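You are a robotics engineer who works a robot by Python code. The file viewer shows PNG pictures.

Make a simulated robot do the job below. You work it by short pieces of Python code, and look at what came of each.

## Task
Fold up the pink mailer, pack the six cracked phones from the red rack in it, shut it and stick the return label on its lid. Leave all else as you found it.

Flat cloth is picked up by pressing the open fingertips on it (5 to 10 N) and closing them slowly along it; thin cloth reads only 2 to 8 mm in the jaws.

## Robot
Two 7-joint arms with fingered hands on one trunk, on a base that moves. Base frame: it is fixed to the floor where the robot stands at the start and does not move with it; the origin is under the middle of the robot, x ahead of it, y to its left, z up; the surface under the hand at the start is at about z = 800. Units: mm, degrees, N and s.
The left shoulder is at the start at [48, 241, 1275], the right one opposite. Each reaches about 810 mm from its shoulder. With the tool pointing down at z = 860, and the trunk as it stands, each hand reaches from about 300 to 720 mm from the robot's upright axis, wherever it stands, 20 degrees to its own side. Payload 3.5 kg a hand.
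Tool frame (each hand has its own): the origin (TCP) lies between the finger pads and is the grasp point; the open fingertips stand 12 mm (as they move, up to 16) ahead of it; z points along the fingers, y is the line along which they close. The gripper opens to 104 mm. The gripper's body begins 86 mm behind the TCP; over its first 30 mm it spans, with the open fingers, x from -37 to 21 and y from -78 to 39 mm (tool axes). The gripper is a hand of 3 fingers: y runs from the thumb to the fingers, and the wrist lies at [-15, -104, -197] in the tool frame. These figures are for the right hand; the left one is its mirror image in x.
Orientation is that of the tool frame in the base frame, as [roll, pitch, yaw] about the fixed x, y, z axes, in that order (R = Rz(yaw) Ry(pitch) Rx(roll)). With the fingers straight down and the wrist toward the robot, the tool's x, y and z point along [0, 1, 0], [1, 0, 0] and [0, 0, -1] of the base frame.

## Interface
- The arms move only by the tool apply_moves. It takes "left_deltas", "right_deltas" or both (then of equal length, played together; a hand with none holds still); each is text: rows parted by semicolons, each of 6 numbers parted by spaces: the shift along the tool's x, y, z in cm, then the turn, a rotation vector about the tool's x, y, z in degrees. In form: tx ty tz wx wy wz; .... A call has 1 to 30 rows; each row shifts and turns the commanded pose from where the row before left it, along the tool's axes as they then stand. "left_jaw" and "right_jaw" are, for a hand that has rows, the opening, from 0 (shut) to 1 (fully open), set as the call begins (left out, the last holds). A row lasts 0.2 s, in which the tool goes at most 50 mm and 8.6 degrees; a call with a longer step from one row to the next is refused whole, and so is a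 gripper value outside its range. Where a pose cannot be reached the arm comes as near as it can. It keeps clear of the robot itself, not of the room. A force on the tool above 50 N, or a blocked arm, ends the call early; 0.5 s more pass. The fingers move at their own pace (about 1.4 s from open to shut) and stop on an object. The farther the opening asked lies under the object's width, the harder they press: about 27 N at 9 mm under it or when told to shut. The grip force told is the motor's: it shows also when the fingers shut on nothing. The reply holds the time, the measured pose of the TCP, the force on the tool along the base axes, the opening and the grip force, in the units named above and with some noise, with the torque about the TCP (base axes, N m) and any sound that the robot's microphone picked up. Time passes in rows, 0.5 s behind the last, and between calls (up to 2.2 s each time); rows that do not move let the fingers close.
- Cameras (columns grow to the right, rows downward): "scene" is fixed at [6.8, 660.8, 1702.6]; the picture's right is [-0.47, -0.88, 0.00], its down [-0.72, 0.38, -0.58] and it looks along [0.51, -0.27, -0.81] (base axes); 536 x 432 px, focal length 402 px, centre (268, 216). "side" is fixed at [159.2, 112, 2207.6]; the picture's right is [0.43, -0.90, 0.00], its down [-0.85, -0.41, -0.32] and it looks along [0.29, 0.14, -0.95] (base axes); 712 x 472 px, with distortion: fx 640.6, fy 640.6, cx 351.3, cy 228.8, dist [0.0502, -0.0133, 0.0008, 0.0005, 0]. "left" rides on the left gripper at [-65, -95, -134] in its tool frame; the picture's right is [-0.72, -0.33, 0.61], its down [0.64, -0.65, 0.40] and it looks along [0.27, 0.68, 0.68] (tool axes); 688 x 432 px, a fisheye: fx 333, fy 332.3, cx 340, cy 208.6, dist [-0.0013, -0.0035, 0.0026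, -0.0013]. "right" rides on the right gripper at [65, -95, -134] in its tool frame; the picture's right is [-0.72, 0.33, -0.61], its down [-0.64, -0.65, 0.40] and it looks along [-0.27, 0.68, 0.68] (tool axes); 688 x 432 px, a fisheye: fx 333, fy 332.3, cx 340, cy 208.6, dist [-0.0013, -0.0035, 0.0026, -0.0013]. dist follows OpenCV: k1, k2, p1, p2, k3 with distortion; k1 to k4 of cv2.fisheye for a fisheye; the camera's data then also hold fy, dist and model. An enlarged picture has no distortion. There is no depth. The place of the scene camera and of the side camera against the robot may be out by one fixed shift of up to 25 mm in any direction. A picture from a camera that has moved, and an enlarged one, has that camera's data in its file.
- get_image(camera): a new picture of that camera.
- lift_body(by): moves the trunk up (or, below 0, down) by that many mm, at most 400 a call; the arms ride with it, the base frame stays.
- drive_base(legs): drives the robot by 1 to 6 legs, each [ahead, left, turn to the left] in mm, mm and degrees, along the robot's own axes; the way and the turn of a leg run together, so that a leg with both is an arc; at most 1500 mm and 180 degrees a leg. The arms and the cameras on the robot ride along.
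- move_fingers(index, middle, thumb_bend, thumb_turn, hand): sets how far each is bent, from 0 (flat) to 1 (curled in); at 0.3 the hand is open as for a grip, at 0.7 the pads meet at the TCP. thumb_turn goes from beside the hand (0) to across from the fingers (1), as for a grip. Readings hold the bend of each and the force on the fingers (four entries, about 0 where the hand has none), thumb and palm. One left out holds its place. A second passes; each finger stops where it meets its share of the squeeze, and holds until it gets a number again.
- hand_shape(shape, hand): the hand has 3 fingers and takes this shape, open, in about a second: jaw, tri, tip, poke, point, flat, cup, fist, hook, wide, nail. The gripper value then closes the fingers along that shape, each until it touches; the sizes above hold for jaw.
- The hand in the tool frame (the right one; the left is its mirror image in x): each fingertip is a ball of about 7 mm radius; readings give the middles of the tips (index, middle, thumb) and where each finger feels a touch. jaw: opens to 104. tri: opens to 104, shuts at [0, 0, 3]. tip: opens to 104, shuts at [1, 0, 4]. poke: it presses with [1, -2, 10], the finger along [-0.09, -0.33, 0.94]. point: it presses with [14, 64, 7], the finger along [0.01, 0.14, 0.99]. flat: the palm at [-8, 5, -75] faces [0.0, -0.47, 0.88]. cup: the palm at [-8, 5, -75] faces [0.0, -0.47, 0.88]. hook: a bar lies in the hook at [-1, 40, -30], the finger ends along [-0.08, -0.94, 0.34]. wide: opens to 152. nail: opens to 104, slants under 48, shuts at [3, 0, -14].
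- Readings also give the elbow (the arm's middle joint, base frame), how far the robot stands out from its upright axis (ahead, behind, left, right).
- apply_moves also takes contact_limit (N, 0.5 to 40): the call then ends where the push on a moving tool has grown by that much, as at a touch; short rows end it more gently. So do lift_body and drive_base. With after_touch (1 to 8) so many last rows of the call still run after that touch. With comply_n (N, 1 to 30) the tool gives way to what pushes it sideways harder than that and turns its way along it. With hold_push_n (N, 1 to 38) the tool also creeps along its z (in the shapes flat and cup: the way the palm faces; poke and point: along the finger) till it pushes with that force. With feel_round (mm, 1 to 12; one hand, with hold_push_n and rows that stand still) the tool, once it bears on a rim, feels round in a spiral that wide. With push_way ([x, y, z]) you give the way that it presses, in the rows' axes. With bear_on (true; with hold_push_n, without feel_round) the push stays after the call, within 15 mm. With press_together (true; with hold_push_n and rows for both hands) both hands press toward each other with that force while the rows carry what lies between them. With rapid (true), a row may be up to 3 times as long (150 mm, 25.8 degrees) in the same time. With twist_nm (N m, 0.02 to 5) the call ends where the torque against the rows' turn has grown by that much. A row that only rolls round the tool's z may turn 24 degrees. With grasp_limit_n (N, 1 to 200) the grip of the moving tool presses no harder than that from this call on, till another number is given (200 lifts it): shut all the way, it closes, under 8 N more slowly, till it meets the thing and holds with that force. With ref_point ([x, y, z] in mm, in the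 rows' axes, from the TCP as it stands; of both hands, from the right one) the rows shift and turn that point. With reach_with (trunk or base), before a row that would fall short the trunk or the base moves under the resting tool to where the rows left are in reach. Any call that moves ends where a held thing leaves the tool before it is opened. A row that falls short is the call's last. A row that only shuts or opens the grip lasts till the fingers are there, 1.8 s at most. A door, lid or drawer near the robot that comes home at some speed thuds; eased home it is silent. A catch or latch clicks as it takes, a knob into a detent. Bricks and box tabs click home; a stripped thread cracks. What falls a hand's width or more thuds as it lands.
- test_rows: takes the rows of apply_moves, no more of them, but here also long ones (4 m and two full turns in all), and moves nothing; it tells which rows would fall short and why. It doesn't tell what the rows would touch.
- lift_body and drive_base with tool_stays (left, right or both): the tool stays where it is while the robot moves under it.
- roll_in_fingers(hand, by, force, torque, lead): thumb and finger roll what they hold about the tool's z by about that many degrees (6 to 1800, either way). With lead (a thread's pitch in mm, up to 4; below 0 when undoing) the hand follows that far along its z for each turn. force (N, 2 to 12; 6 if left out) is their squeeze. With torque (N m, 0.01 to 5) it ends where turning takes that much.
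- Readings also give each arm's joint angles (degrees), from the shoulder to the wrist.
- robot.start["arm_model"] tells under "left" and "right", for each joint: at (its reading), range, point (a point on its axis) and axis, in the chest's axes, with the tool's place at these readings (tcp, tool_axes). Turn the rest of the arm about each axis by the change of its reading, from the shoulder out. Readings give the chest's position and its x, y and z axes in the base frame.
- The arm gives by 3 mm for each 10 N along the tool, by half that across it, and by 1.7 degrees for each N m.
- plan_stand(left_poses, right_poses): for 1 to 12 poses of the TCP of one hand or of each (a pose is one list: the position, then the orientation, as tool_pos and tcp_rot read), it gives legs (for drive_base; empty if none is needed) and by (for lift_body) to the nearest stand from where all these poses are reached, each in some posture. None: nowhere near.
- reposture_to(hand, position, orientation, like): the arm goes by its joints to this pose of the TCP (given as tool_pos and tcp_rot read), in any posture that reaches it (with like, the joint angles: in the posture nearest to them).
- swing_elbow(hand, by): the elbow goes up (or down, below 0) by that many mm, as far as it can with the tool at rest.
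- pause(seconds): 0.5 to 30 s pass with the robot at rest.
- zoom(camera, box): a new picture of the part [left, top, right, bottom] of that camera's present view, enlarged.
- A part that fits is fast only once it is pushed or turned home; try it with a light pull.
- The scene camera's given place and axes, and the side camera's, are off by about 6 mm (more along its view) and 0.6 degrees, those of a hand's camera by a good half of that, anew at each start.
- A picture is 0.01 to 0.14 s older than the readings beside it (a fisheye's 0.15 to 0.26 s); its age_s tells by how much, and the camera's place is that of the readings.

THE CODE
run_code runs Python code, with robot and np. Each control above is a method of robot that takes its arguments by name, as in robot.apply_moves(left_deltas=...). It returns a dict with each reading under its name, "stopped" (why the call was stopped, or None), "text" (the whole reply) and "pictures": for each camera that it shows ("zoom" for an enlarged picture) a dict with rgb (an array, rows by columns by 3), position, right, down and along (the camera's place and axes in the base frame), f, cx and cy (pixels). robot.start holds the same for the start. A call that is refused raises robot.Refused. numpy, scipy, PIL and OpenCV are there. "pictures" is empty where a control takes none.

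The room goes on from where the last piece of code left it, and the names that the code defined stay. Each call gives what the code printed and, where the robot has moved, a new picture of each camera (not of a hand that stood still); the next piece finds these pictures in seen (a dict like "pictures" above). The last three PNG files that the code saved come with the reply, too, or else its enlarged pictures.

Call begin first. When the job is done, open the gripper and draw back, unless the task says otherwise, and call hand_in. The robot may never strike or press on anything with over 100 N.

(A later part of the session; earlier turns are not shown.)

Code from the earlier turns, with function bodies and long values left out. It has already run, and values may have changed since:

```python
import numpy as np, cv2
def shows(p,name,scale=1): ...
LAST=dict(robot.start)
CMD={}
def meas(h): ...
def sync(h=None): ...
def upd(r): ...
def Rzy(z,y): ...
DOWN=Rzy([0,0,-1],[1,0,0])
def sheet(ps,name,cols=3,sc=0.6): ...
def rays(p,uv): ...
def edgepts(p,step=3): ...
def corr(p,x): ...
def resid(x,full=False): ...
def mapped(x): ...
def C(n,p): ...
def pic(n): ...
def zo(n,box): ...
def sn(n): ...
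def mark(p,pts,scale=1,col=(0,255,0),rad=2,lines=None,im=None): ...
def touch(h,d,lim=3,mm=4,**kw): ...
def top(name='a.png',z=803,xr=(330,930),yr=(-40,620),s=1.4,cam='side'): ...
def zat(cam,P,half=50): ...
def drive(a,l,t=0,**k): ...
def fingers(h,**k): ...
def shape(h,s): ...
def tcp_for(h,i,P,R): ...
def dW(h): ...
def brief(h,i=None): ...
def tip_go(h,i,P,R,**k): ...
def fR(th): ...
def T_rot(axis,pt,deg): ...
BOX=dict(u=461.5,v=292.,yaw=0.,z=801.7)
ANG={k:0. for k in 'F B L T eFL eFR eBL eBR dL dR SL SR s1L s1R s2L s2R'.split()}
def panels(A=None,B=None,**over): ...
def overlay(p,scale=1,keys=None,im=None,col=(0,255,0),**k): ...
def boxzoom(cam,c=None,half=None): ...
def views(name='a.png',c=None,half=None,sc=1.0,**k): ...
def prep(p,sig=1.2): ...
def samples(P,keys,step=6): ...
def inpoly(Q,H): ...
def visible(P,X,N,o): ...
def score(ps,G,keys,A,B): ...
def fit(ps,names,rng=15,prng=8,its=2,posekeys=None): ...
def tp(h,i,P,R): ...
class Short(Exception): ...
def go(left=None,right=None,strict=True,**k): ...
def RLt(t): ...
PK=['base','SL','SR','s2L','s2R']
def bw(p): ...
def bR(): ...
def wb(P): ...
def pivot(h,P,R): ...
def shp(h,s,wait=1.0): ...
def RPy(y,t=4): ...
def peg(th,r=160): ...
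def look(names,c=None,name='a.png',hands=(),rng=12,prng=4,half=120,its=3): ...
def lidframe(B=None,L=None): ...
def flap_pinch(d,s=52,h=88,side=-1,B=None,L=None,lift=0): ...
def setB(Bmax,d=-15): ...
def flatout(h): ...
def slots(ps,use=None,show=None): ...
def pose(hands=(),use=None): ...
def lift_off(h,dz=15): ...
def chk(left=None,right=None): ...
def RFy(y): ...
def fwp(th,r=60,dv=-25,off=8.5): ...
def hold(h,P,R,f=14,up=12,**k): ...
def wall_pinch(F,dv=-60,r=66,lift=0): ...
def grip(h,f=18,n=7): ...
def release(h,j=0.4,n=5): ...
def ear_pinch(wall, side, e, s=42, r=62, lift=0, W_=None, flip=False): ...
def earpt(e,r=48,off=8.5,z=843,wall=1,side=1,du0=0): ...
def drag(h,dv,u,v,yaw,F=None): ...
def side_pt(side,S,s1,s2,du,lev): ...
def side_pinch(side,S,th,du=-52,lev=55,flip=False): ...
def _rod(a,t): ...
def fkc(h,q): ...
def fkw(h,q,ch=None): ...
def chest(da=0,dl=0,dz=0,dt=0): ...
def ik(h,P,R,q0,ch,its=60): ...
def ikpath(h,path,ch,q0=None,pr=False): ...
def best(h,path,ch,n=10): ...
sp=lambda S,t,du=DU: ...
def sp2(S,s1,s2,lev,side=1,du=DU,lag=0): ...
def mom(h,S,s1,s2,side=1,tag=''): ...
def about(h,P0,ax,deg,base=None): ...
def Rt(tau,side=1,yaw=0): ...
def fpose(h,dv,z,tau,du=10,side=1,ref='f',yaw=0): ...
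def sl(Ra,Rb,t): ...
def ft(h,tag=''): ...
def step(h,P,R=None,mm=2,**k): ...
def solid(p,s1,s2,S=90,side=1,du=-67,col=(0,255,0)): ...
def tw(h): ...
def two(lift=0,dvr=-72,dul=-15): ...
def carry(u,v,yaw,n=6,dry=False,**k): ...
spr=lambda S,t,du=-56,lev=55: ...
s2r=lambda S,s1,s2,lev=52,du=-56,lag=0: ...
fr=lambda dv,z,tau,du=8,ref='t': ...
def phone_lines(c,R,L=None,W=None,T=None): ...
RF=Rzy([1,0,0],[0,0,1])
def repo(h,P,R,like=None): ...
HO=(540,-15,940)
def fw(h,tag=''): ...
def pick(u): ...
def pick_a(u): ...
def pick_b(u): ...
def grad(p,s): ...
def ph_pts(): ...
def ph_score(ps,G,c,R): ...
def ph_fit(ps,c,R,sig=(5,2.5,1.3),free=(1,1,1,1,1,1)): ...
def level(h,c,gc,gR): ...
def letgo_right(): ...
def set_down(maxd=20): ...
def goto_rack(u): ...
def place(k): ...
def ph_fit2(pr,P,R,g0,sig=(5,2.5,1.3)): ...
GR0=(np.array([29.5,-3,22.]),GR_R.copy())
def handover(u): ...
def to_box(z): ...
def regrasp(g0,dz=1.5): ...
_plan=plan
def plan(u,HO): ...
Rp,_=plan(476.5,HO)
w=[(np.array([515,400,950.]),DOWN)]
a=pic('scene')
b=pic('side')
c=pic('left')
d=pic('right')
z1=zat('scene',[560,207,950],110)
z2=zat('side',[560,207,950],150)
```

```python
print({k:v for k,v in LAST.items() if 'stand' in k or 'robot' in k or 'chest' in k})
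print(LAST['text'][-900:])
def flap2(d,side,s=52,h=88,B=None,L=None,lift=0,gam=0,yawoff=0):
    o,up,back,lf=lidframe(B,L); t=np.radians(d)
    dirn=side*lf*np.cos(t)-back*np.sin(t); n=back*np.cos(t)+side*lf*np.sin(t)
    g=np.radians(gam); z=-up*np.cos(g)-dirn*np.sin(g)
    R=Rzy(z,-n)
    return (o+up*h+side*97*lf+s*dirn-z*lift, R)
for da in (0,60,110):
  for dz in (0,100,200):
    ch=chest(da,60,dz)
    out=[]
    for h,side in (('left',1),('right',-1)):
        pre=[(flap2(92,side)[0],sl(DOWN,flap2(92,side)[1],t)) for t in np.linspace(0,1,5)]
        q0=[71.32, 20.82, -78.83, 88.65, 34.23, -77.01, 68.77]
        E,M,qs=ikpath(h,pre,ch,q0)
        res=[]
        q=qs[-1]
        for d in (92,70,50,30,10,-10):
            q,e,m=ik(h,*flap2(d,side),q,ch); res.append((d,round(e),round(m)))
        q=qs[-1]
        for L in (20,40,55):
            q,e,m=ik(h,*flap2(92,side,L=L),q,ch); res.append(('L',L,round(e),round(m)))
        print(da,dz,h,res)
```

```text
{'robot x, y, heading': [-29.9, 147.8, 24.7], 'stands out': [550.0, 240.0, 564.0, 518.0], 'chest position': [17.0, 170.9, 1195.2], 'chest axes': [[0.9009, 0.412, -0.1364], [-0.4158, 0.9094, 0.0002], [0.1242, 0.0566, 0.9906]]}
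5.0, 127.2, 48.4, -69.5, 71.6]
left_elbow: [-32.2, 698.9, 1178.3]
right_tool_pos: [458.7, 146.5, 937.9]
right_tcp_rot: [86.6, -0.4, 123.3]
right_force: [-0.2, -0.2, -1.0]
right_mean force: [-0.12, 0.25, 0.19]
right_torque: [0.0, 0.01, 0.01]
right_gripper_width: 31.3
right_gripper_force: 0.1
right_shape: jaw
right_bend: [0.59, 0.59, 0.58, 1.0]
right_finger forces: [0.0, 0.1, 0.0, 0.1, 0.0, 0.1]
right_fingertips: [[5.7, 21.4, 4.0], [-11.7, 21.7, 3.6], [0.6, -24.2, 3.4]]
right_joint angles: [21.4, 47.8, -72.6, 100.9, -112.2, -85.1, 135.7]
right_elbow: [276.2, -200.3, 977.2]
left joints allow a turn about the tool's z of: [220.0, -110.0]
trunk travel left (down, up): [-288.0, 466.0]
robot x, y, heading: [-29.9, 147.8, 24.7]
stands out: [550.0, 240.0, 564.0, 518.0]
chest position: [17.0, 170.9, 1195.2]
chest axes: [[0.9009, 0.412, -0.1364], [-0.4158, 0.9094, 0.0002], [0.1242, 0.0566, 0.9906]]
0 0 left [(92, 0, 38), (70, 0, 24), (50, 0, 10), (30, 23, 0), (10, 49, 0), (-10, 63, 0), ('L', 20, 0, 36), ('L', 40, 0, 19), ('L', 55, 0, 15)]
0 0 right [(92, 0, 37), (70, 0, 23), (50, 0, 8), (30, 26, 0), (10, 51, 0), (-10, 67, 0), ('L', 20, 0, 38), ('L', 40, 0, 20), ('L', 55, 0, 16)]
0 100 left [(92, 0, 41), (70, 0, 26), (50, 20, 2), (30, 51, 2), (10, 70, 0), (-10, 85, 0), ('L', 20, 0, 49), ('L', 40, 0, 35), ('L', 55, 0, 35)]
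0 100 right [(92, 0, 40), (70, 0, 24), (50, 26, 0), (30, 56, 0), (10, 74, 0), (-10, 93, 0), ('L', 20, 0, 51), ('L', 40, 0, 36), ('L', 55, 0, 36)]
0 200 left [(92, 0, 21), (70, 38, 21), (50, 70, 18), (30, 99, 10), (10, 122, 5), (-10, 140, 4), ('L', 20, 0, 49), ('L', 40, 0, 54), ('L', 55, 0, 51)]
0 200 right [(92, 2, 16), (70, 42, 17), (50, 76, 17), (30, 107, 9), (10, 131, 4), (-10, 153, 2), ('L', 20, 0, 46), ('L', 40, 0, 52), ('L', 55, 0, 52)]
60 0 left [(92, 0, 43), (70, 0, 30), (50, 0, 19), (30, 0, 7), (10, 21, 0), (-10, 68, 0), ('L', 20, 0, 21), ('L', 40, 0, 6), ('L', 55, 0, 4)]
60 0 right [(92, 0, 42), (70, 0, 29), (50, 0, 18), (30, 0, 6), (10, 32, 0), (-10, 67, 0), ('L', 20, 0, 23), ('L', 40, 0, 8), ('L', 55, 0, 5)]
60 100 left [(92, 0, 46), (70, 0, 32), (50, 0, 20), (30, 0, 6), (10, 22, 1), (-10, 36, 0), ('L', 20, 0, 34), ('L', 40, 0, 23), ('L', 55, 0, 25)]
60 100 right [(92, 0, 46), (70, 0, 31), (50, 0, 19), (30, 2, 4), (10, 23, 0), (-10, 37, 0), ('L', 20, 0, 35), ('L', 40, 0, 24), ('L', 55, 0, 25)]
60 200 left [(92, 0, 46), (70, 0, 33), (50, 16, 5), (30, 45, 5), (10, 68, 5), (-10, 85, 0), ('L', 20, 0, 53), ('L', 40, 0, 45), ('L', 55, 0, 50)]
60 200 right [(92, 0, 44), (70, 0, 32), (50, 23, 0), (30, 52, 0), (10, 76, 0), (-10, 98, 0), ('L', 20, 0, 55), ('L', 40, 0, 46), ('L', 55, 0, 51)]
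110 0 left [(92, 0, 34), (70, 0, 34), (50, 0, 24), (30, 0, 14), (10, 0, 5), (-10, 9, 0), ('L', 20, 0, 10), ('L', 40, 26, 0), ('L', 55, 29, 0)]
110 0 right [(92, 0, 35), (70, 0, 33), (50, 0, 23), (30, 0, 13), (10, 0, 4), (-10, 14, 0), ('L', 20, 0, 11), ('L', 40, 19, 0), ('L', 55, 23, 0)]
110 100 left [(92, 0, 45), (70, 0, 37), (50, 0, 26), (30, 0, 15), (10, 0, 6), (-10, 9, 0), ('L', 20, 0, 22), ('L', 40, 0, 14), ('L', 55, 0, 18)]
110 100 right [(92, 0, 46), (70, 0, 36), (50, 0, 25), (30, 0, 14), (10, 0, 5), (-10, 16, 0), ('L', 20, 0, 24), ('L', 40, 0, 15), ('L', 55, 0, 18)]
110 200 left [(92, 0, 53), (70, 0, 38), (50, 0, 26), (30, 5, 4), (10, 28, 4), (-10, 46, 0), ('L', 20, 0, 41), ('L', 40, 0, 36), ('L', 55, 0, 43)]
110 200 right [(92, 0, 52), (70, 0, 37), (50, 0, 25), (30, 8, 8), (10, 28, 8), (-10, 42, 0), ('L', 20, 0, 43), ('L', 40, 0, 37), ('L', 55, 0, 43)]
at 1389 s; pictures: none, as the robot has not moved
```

```python
ch=chest(80,60,60)
q0=[71.32, 20.82, -78.83, 88.65, 34.23, -77.01, 68.77]
for h,side in (('left',1),('right',-1)):
    print(h)
    path=[flap_pinch(-15 if side<0 else -2,side=side,lift=110)]+[flap_pinch(d,side=side) for d in (-15,0,20,40,60,70,80)]
    E,M,qs=ikpath(h,path,ch,q0,pr=True)
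    print('type2')
    pre=[(flap2(92,side)[0]+[-60,side*80,110],sl(DOWN,flap2(35,side)[1],t)) for t in np.linspace(0,1,5)]
    path=pre+[flap2(35,side,lift=110)]+[flap2(d,side) for d in (35,60,92)]+[flap2(92,side,L=L) for L in (20,40,55)]+[flap2(92,side,L=55,lift=80)]
    E,M,qs=ikpath(h,path,ch,q0,pr=True)
```

```text
left
[ 99.  41. -88. 111.  64. -81.  70.] 0.0 33.0 elb [ 419.  625. 1269.]
[ 76.  43. -81. 108.  51. -69.  54.] 0.0 36.0 elb [ 403.  633. 1180.]
[ 78.  41. -83. 112.  46. -80.  73.] 0.0 32.0 elb [ 410.  624. 1182.]
[ 88.  35. -96. 113.  49. -91. 101.] 0.0 24.0 elb [ 435.  597. 1218.]
[  97.   25. -107.  109.   61.  -97.  126.] 0.0 18.0 elb [ 458.  552. 1255.]
[ 103.   15. -113.  101.   77.  -99.  145.] 0.0 16.0 elb [ 471.  501. 1282.]
[ 105.   11. -116.   96.   85.  -99.  152.] 0.0 16.0 elb [ 473.  477. 1290.]
[ 106.    6. -118.   89.   93.  -99.  158.] 0.0 14.0 elb [ 474.  454. 1295.]
type2
[105.  54. -92. 144.  61. -89.  90.] 0.0 0.0 elb [ 371.  676. 1286.]
[ 88.  66. -75. 138.  74. -67.  39.] 0.0 6.0 elb [ 320.  713. 1243.]
[ 79.  64. -65. 123. 102. -66. -15.] 0.0 21.0 elb [ 328.  707. 1221.]
[ 79.  53. -64. 106. 119. -85. -54.] 0.0 30.0 elb [ 374.  672. 1209.]
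[  92.   42.  -81.   92.  129. -100.  -87.] 0.0 15.0 elb [ 419.  626. 1244.]
[  94.   22.  -83.   57.  126. -108. -100.] 0.0 7.0 elb [ 465.  532. 1252.]
[  83.   22.  -83.   58.  118. -101. -106.] 0.0 14.0 elb [ 458.  535. 1192.]
[ 76.  32. -74.  77. 112. -86. -76.] 0.0 29.0 elb [ 432.  583. 1169.]
[ 70.  39. -69.  96.  96. -68. -36.] 0.0 47.0 elb [ 406.  614. 1153.]
[ 61.  48. -71. 121.  67. -54. -25.] 0.0 23.0 elb [ 362.  654. 1136.]
[ 41.  51. -68. 132.  28. -48. -19.] 0.0 12.0 elb [ 306.  666. 1089.]
[ 25.  50. -66. 131.  -4. -39. -15.] 0.0 13.0 elb [ 255.  663. 1056.]
[ 14.  53. -61. 144.  -6. -51. -19.] 34.6 0.0 elb [ 220.  673. 1055.]
right
[ 93.  42. -80. 105.  67. -76.  49.] 0.0 39.0 elb [ 414. -214. 1246.]
[ 76.  42. -80. 106.  52. -69.  52.] 0.0 38.0 elb [ 401. -216. 1179.]
[ 78.  40. -82. 111.  46. -80.  71.] 0.0 33.0 elb [ 408. -207. 1181.]
[ 88.  35. -95. 112.  49. -90.  99.] 0.0 25.0 elb [ 433. -182. 1216.]
[  97.   25. -106.  109.   61.  -96.  124.] 0.0 19.0 elb [ 456. -138. 1253.]
[ 103.   15. -113.  101.   76.  -99.  143.] 0.0 16.0 elb [ 469.  -88. 1280.]
[ 104.   10. -115.   95.   84.  -99.  151.] 0.0 16.0 elb [ 471.  -63. 1288.]
[ 105.    6. -118.   89.   92.  -99.  157.] 0.0 15.0 elb [ 472.  -40. 1293.]
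type2
[105.  54. -92. 143.  61. -88.  89.] 0.0 1.0 elb [ 369. -261. 1285.]
[ 88.  66. -75. 137.  74. -67.  38.] 0.0 7.0 elb [ 319. -297. 1242.]
[ 79.  63. -65. 122. 102. -67. -16.] 0.0 22.0 elb [ 328. -290. 1220.]
[ 80.  52. -64. 104. 119. -86. -55.] 0.0 29.0 elb [ 374. -253. 1209.]
[  93.   40.  -82.   91.  130. -101.  -88.] 0.0 14.0 elb [ 419. -207. 1246.]
[  95.   20.  -84.   54.  126. -110. -102.] 0.0 5.0 elb [ 465. -109. 1254.]
[  83.   20.  -84.   55.  117. -102. -108.] 0.0 13.0 elb [ 458. -112. 1194.]
[ 76.  30. -74.  75. 112. -87. -78.] 0.0 28.0 elb [ 433. -163. 1171.]
[ 70.  37. -69.  95.  97. -69. -38.] 0.0 46.0 elb [ 406. -196. 1153.]
[ 61.  48. -71. 119.  69. -54. -28.] 0.0 25.0 elb [ 360. -238. 1136.]
[ 42.  51. -67. 131.  31. -47. -21.] 0.0 13.0 elb [ 303. -252. 1091.]
[ 25.  51. -65. 130.  -1. -38. -18.] 0.0 14.0 elb [ 252. -249. 1058.]
[ 15.  54. -60. 144.  -4. -49. -20.] 30.6 0.0 elb [ 218. -262. 1060.]
at 1389 s; pictures: none, as the robot has not moved
```

```python
L1=[(np.array([470,380,1000.]),DOWN)]
R1=[(np.array([470,-70,1000.]),CMD['right'][1]),(np.array([470,-80,1000.]),DOWN)]
chk(right=R1); go(right=R1,right_jaw=0.45)
chk(left=L1); go(left=L1,left_jaw=0.45)
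r=upd(robot.lift_body(by=60)); sync()
drive(80,60)
print(meas('left')[0],meas('right')[0],LAST['left_joint angles'],LAST['right_joint angles'])
look(['L','dL','dR','T','B'],name='a.png',hands=('left','right'),prng=0)
print(BOX,ANG)
```

```text
Traceback (most recent call last):
  File "code171", line 3, in <module>
    chk(right=R1); go(right=R1,right_jaw=0.45)
    ~~~^^^^^^^^^^
  File "code76", line 7, in chk
    if 'fall short' in t: raise Short(t.split('\n')[0])
                          ^^^^^^^^^^^^^^^^^^^^^^^^^^^^^
Short: right hand would fall short: row 2 (row 2: joint 4 at its end (1 is at the shoulder); short by 7.0 mm and 60.0 degrees; another posture of the arm reaches the last pose; with reach_with the robot looks for a place from which the rows are in reach)
at 1389 s; pictures: scene, side
```

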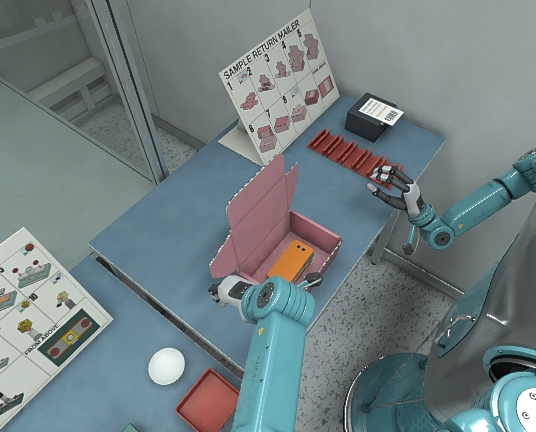

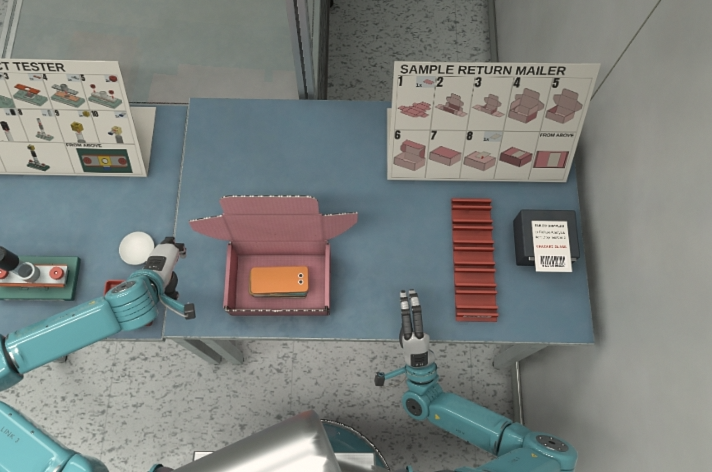

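```python
R0=CMD['right'][1]; P0=CMD['right'][0]
P1=np.array([530,-100,990.])
path=[(P1,sl(R0,DOWN,t)) for t in np.linspace(0,1,7)]
E,M,qs=ikpath('right',path,chest(),pr=True)
try:
    chk(right=[(P1,R0),(P1,DOWN)]); print('ok')
except Short as e: print(e)
```

```text
[  28.   55.  -68.  105. -105.  -78.  140.] 0.0 32.0 elb [ 182. -325. 1013.]
[ 16.  60. -53. 120. -90. -61. 128.] 0.0 24.0 elb [ 148. -341. 1025.]
[  3.  57. -31. 131. -62. -45. 103.] 0.0 13.0 elb [ 116. -338. 1015.]
[ 10.  60. -29. 139. -24. -52.  78.] 0.0 5.0 elb [ 138. -348. 1032.]
[ 27.  62. -33. 140.   6. -65.  65.] 0.0 4.0 elb [ 179. -351. 1053.]
[ 56.  64. -52. 135.  31. -75.  64.] 0.0 9.0 elb [ 230. -354. 1104.]
[ 84.  62. -75. 125.  54. -78.  63.] 0.0 19.0 elb [ 269. -346. 1160.]
ok
at 1389 s; pictures: scene, side
```

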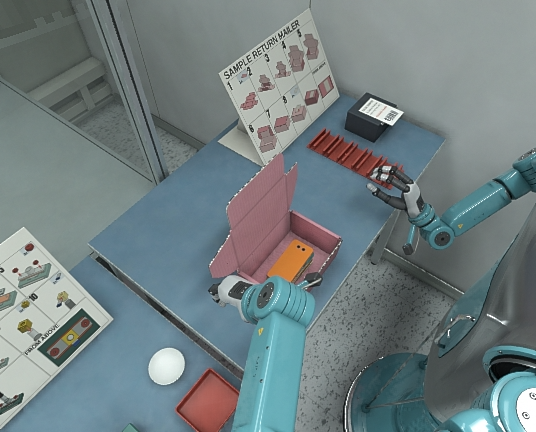

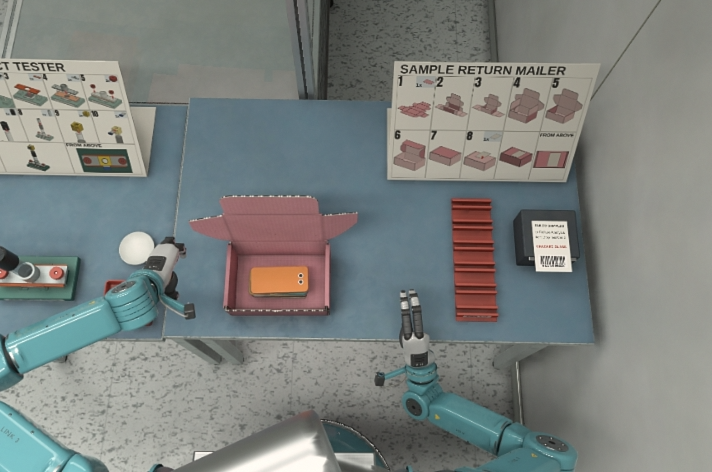

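```python
go(right=[(P1,R0),(P1,DOWN)],right_jaw=0.45)
L1=[(np.array([480,380,1000.]),DOWN)]
chk(left=L1); go(left=L1,left_jaw=0.45)
r=upd(robot.lift_body(by=60)); sync()
drive(80,60)
go(left=CMD['left'],right=CMD['right'],hold=2)
print(meas('left')[0],meas('right')[0],LAST['left_joint angles'],LAST['right_joint angles'])
look(['L','dL','dR','T','B'],name='a.png',hands=('left','right'),prng=1)
print(BOX,ANG)
```

```text
base [125.71 206.74] 0.0 None
[ 561.05  440.6  1060.2 ] [ 610.3   -39.54 1049.9 ] [66.7, 59.7, -56.1, 133.6, 51.3, -90.5, 64.0] [54.0, 49.7, -39.8, 121.5, 44.8, -93.1, 48.7]
{'u': 535.5, 'v': 207.0, 'yaw': 0.6, 'z': 801.7} {'F': 87.4, 'B': 86.1, 'L': -1.1, 'T': -0.2, 'eFL': 84.4, 'eFR': 78.1, 'eBL': 80.0, 'eBR': 84.8, 'dL': -1.4, 'dR': -15.3, 'SL': 90.9, 'SR': 88.8, 's1L': 85, 's1R': 88, 's2L': 95, 's2R': 92}
{'u': 535.540264094106, 'v': 206.95042086435438, 'yaw': 0.5500000000000003, 'z': 801.7} {'F': 87.36, 'B': 86.05000000000001, 'L': -1.1299999999999997, 'T': -0.1799999999999995, 'eFL': 84.38999999999999, 'eFR': 78.14999999999998, 'eBL': 80.04, 'eBR': 84.78999999999999, 'dL': -1.3599999999999997, 'dR': -15.27999999999999, 'SL': 90.93, 'SR': 88.84, 's1L': 85, 's1R': 88, 's2L': 95, 's2R': 92}
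at 1397 s; pictures: scene, right, left, side, a.png
```

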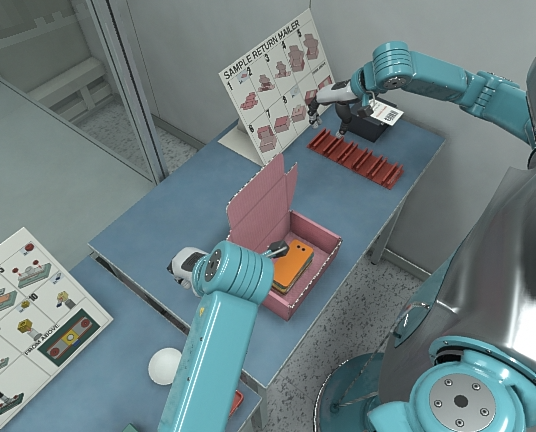

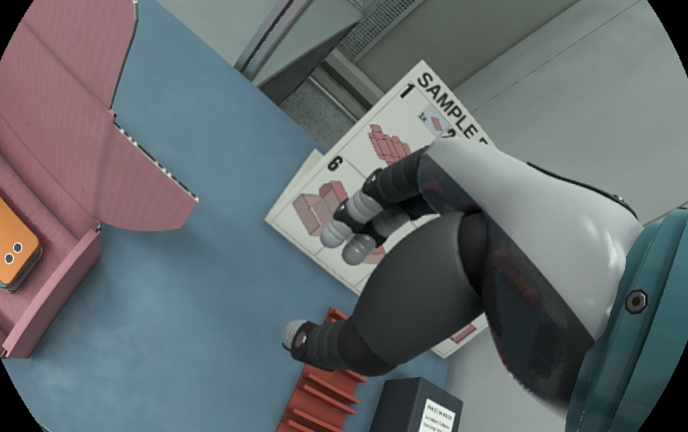

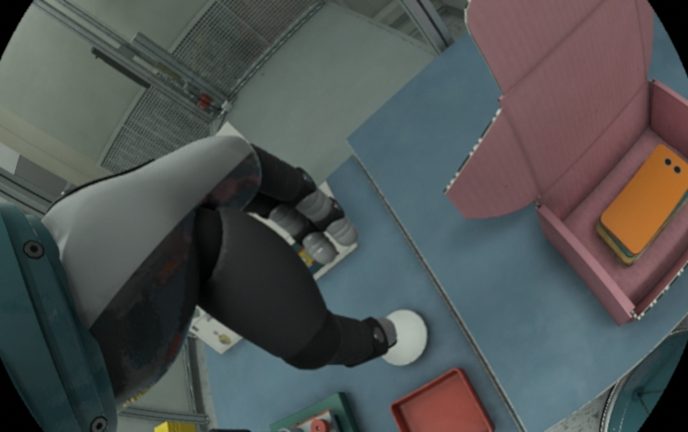

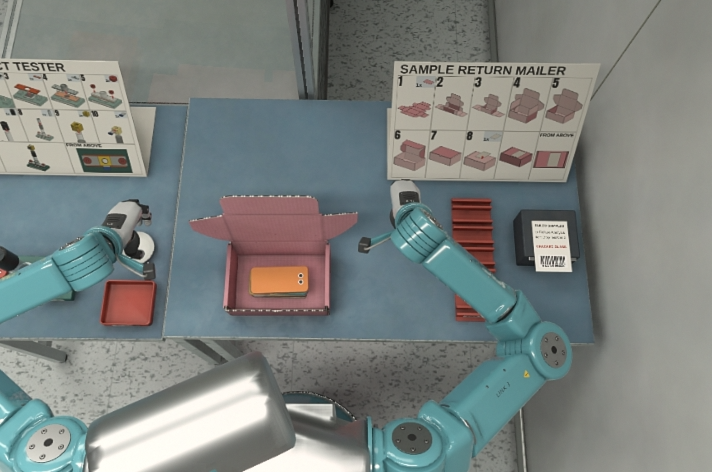

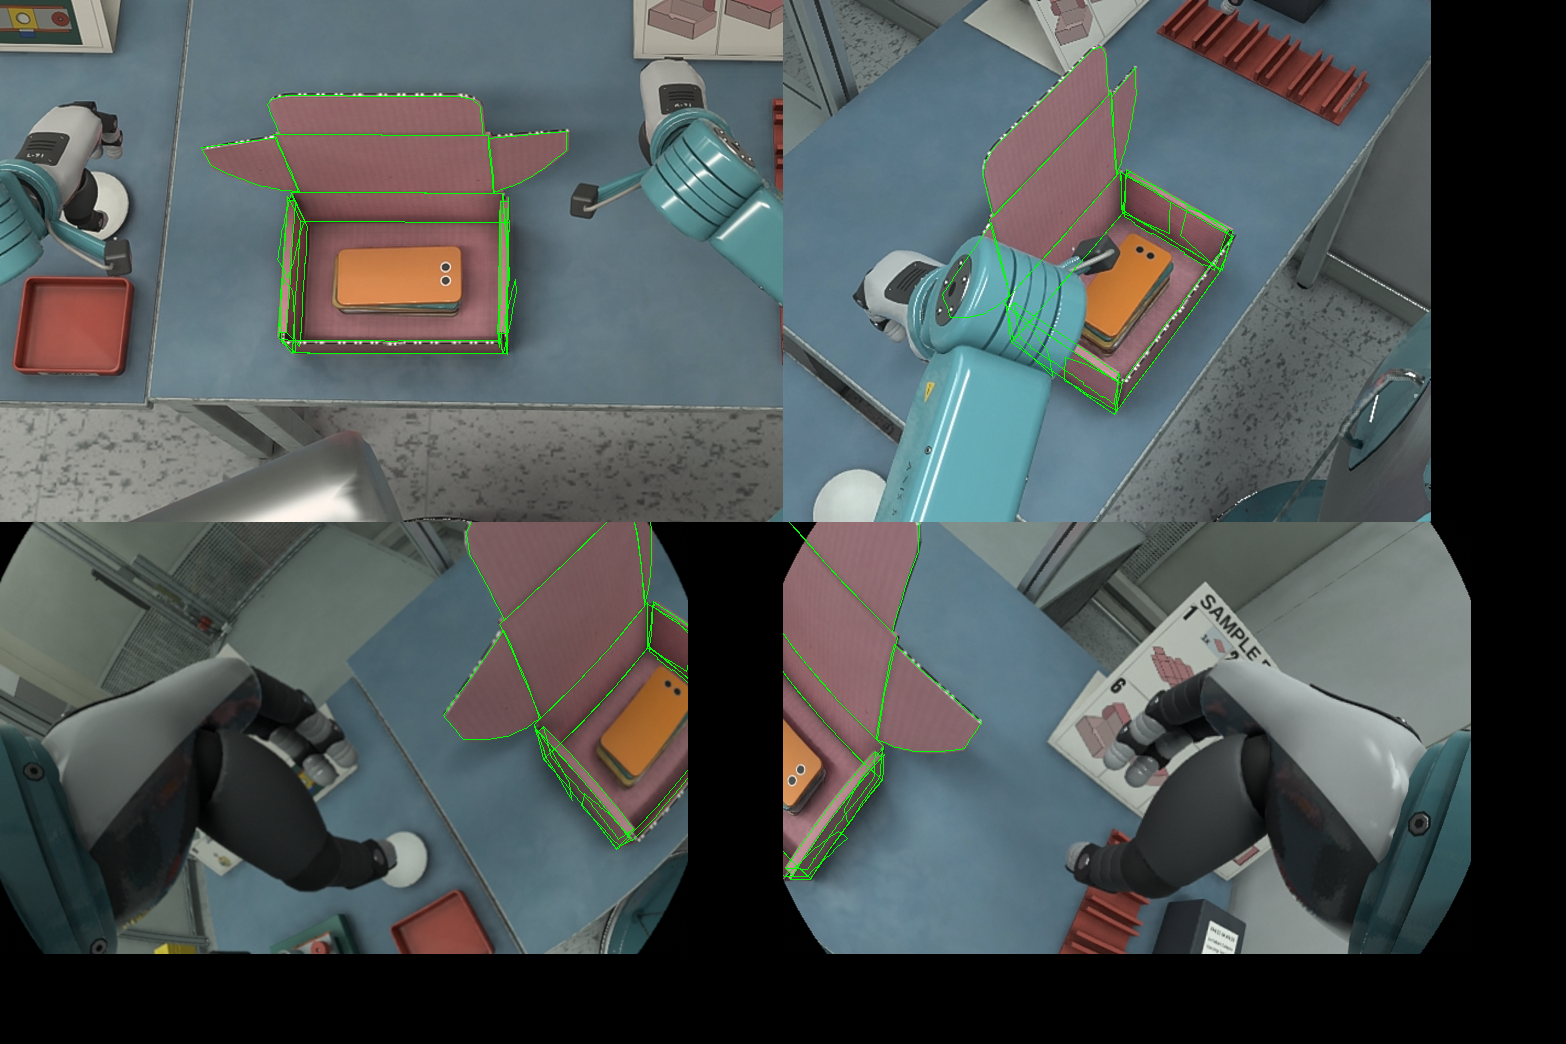

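```python
def flap1(d,side,s=52,h=88,B=None,L=None,lift=0,gam=15):
    o,up,back,lf=lidframe(B,L); t=np.radians(d)
    dirn=side*lf*np.cos(t)-back*np.sin(t); n=back*np.cos(t)+side*lf*np.sin(t)
    g=np.radians(gam); z=-up*np.cos(g)-dirn*np.sin(g)
    return (o+up*h+side*97*lf+s*dirn-z*lift, Rzy(z,n))
d0=ANG['dR']
path=[flap1(d0,-1,lift=60),flap1(d0,-1)]+[flap1(d,-1) for d in np.linspace(d0,78,8)]
E,M,qs=ikpath('right',path,chest(),pr=True)
chk(right=path)
go(right=path[0],right_jaw=0.4)
go(right=path[1],mm=8,contact_limit=3,hold=2); fw('right')
print(CMD['right'][0])
```

```text
[ 71.  47. -62. 102.  69. -67.  40.] 0.0 42.0 elb [ 378. -236. 1171.]
[ 65.  46. -66. 103.  62. -61.  43.] 0.0 41.0 elb [ 373. -230. 1147.]
[ 65.  46. -66. 103.  62. -61.  43.] 0.0 41.0 elb [ 373. -230. 1147.]
[ 64.  47. -66. 111.  50. -68.  64.] 0.0 33.0 elb [ 368. -233. 1144.]
[ 67.  46. -72. 116.  42. -77.  85.] 0.0 28.0 elb [ 376. -229. 1152.]
[ 73.  43. -80. 120.  39. -87. 104.] 0.0 24.0 elb [ 394. -215. 1165.]
[ 80.  37. -89. 120.  41. -96. 123.] 0.0 19.0 elb [ 419. -191. 1186.]
[  88.   30.  -98.  117.   49. -103.  141.] 0.0 12.0 elb [ 443. -157. 1212.]
[  94.   22. -104.  112.   60. -105.  158.] 0.1 10.0 elb [ 460. -118. 1237.]
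[  99.   13. -110.  104.   73. -104.  171.] 0.1 1.0 elb [ 470.  -75. 1262.]
 right [633.5  59.  968.9] F [-0.7 -0.   0.7] w 43.5 ff [0.1, 0.0, 0.0, 0.0, 0.0, 0.0] 
[634.11  60.73 970.94]
at 1402 s; pictures: scene, right, side
```

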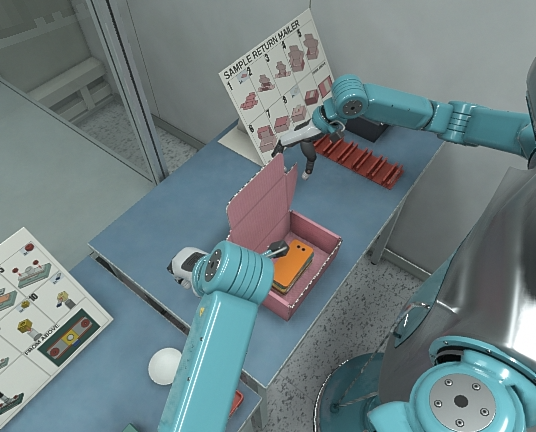

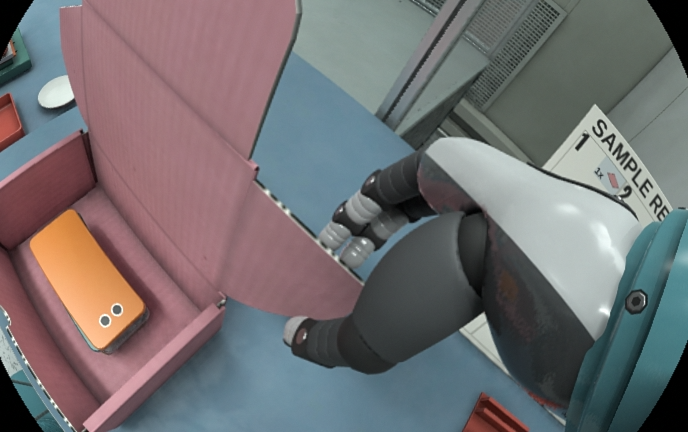

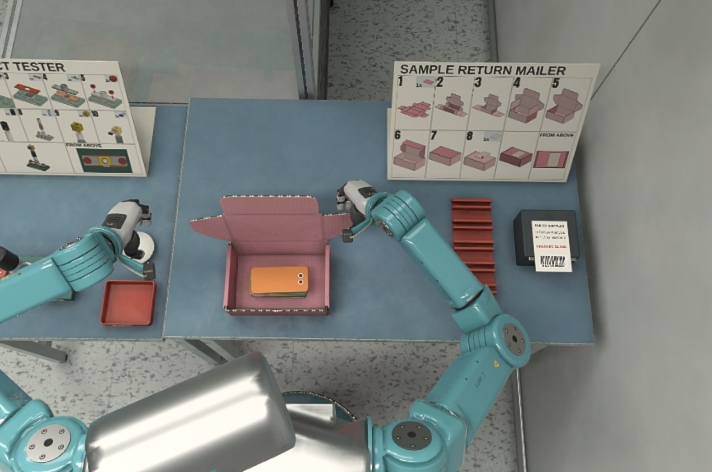

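```python
grip('right',20,6); fw('right'); print(LAST['right_touch'])
for d in (10,35,60,75):
    dd=np.linspace(d0 if d==10 else dprev,d,4)[1:]
    r=go(right=[flap1(x,-1) for x in dd],mm=6,dg=4,hold=1,auto=False,quiet=True); fw('right',d); dprev=d
    if r['stopped']: break
```

```text
dev right [-0.53 -1.96 -2.24]
grip right 0.0 [9.9, 9.5, 0.0, 0.0, 19.3, 0.0]
 right [633.6  58.8 968.7] F [ 1.1 -0.5 -0.3] w 0.0 ff [9.9, 9.5, 0.0, 0.0, 19.3, 0.0] 
[[7.6, -0.5, 3.2], [-11.5, -1.5, 3.6], [0.4, -3.9, 1.5]]
10 right [610.8  59.  971.7] F [-0.1 -1.  -2.6] w 0.0 ff [10.2, 9.2, 0.1, 0.0, 18.7, 0.0] 
35 right [590.7  67.8 975.5] F [-0.2 -0.6 -3.4] w 0.0 ff [9.0, 9.5, 0.0, 0.0, 17.8, 0.1] 
60 right [574.   83.6 975.7] F [-0.3  0.9 -1.6] w 0.0 ff [8.3, 10.9, 0.0, 0.0, 19.0, 0.1] 
75 right [569.6  96.4 976.3] F [ 0.1 -0.8  0.7] w 0.0 ff [8.6, 11.3, 0.0, 0.1, 19.2, 0.1]
at 1415 s; pictures: scene, right, side
```

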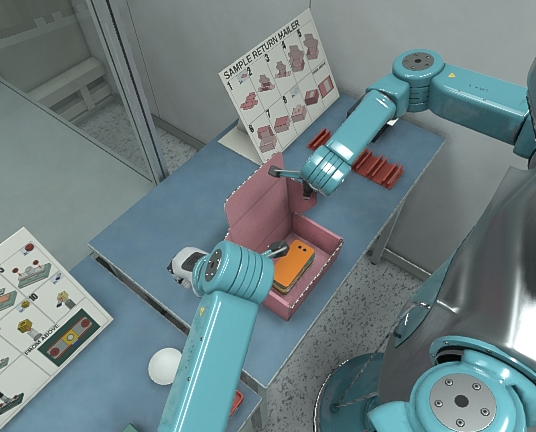

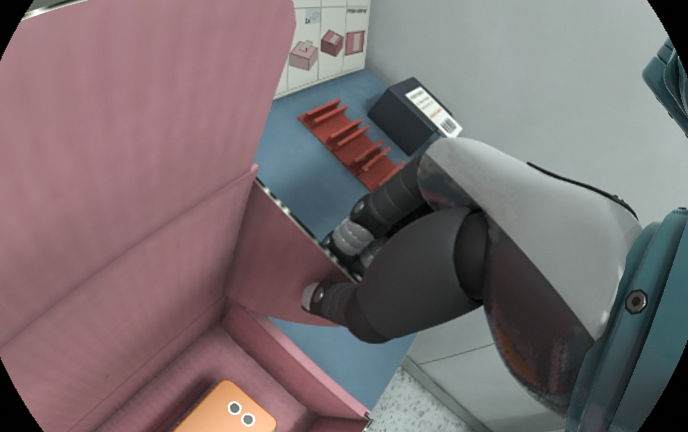

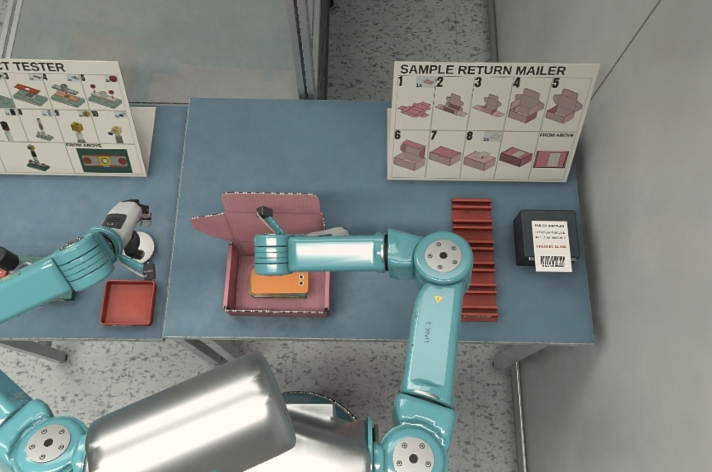

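```python
go(right=[flap1(x,-1) for x in (65,55,44)],mm=6,dg=4,hold=1,auto=False,quiet=True); fw('right')
release('right',0.4,5); fw('right')
go(right=flap1(44,-1,lift=70),mm=10); 
P,R=flap1(44,-1,lift=70)
path=[(np.array([570,-10,1050.]),DOWN)]
chk(right=path); go(right=path,hold=2)
ANG['dR']=42
look(['L','dL','dR','T','B'],name='a.png',hands=('left','right'),prng=2)
```

```text
right [584.1  72.4 975.8] F [-0.9 -1.7  3. ] w 0.0 ff [10.0, 10.3, 0.0, 0.0, 20.7, 0.1] 
 right [584.1  72.4 976.1] F [ 0.4  0.  -0.6] w 41.0 ff [0.0, 0.1, 0.0, 0.0, 0.0, 0.0] 
{'u': 535.5, 'v': 207.0, 'yaw': 0.6, 'z': 801.7} {'F': 87.4, 'B': 86.1, 'L': -2.0, 'T': -2.1, 'eFL': 84.4, 'eFR': 78.1, 'eBL': 80.0, 'eBR': 84.8, 'dL': -4.1, 'dR': 46.9, 'SL': 90.9, 'SR': 88.8, 's1L': 85, 's1R': 88, 's2L': 95, 's2R': 92}
at 1424 s; pictures: scene, right, side, a.png
```

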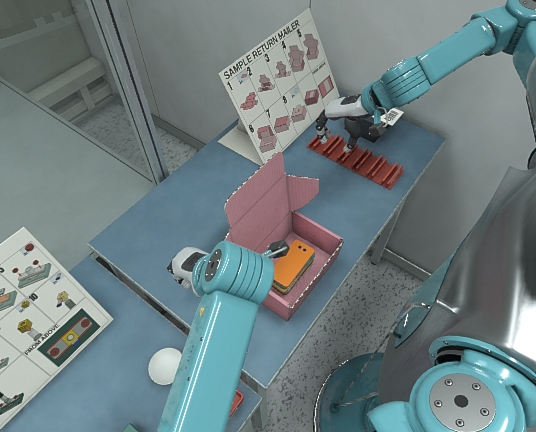

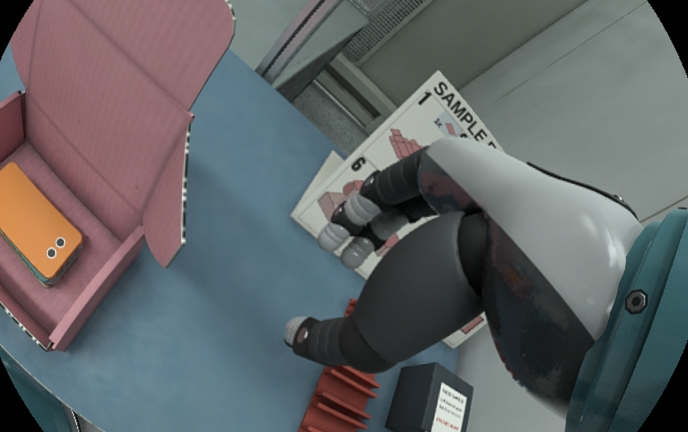

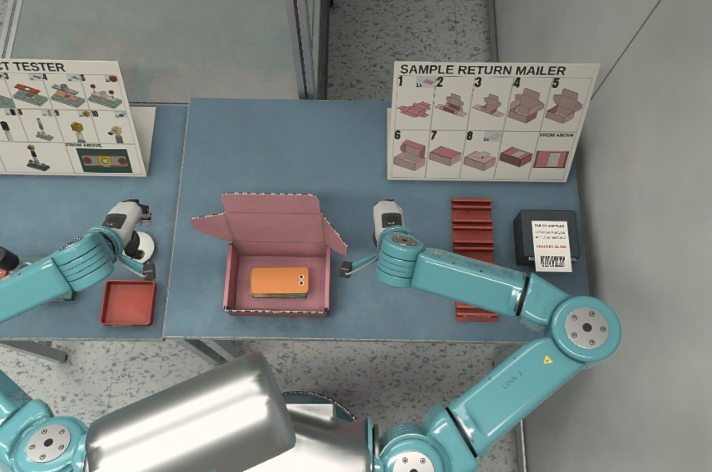

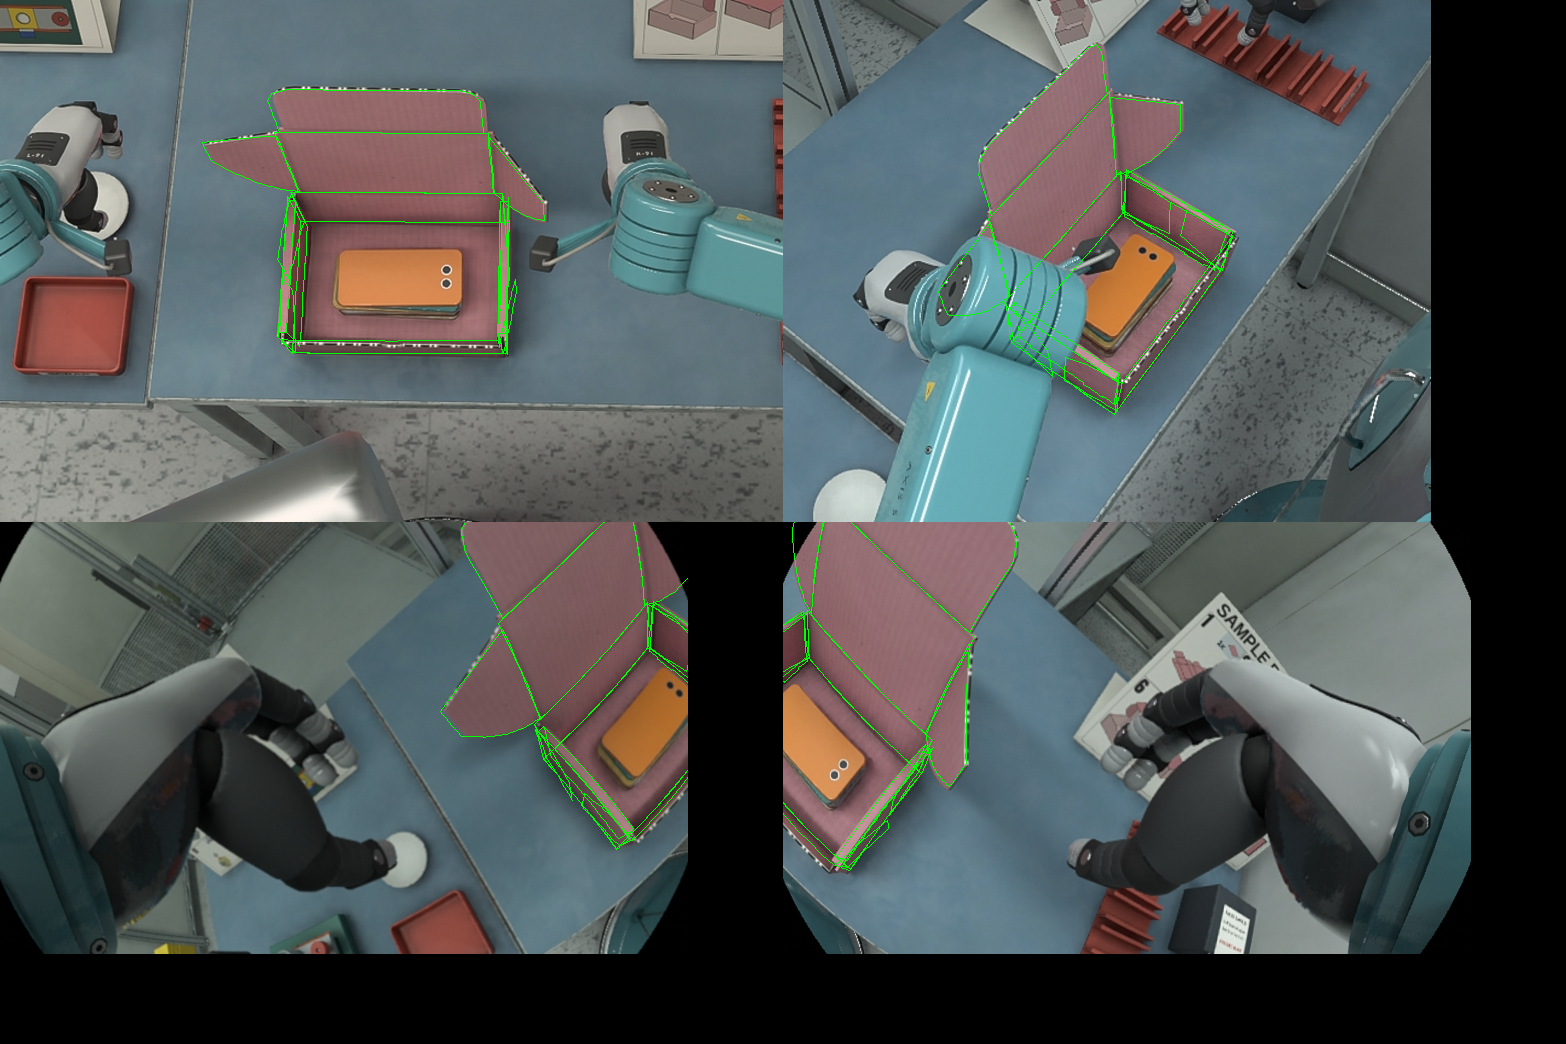

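```python
print(PK)
look(['F','L','dL','dR','T','B'],name='a.png',hands=('left','right'),prng=4,rng=5)
d0=ANG['dL']
path=[flap1(d0,1,lift=60),flap1(d0,1)]+[flap1(d,1) for d in np.linspace(d0,75,8)]
chk(left=path)
go(left=path[0],left_jaw=0.4)
go(left=path[1],mm=8,contact_limit=3,hold=2); fw('left')
print(CMD['left'][0])
```

```text
['base', 'SL', 'SR', 's2L', 's2R']
{'u': 535.5, 'v': 207.0, 'yaw': 0.6, 'z': 801.7} {'F': 85.7, 'B': 86.1, 'L': -1.8, 'T': -2.3, 'eFL': 84.4, 'eFR': 78.1, 'eBL': 80.0, 'eBR': 84.8, 'dL': -4.3, 'dR': 46.6, 'SL': 90.9, 'SR': 88.8, 's1L': 85, 's1R': 88, 's2L': 95, 's2R': 92}
dev left [ 2.23  1.4  -1.66]
 left [624.8 358.  970. ] F [ 0.4 -1.   0.2] w 42.4 ff [0.0, 0.0, 0.1, 0.0, 0.0, 0.0] 
[622.57 356.64 971.66]
at 1428 s; pictures: scene, left, side, a.png
```

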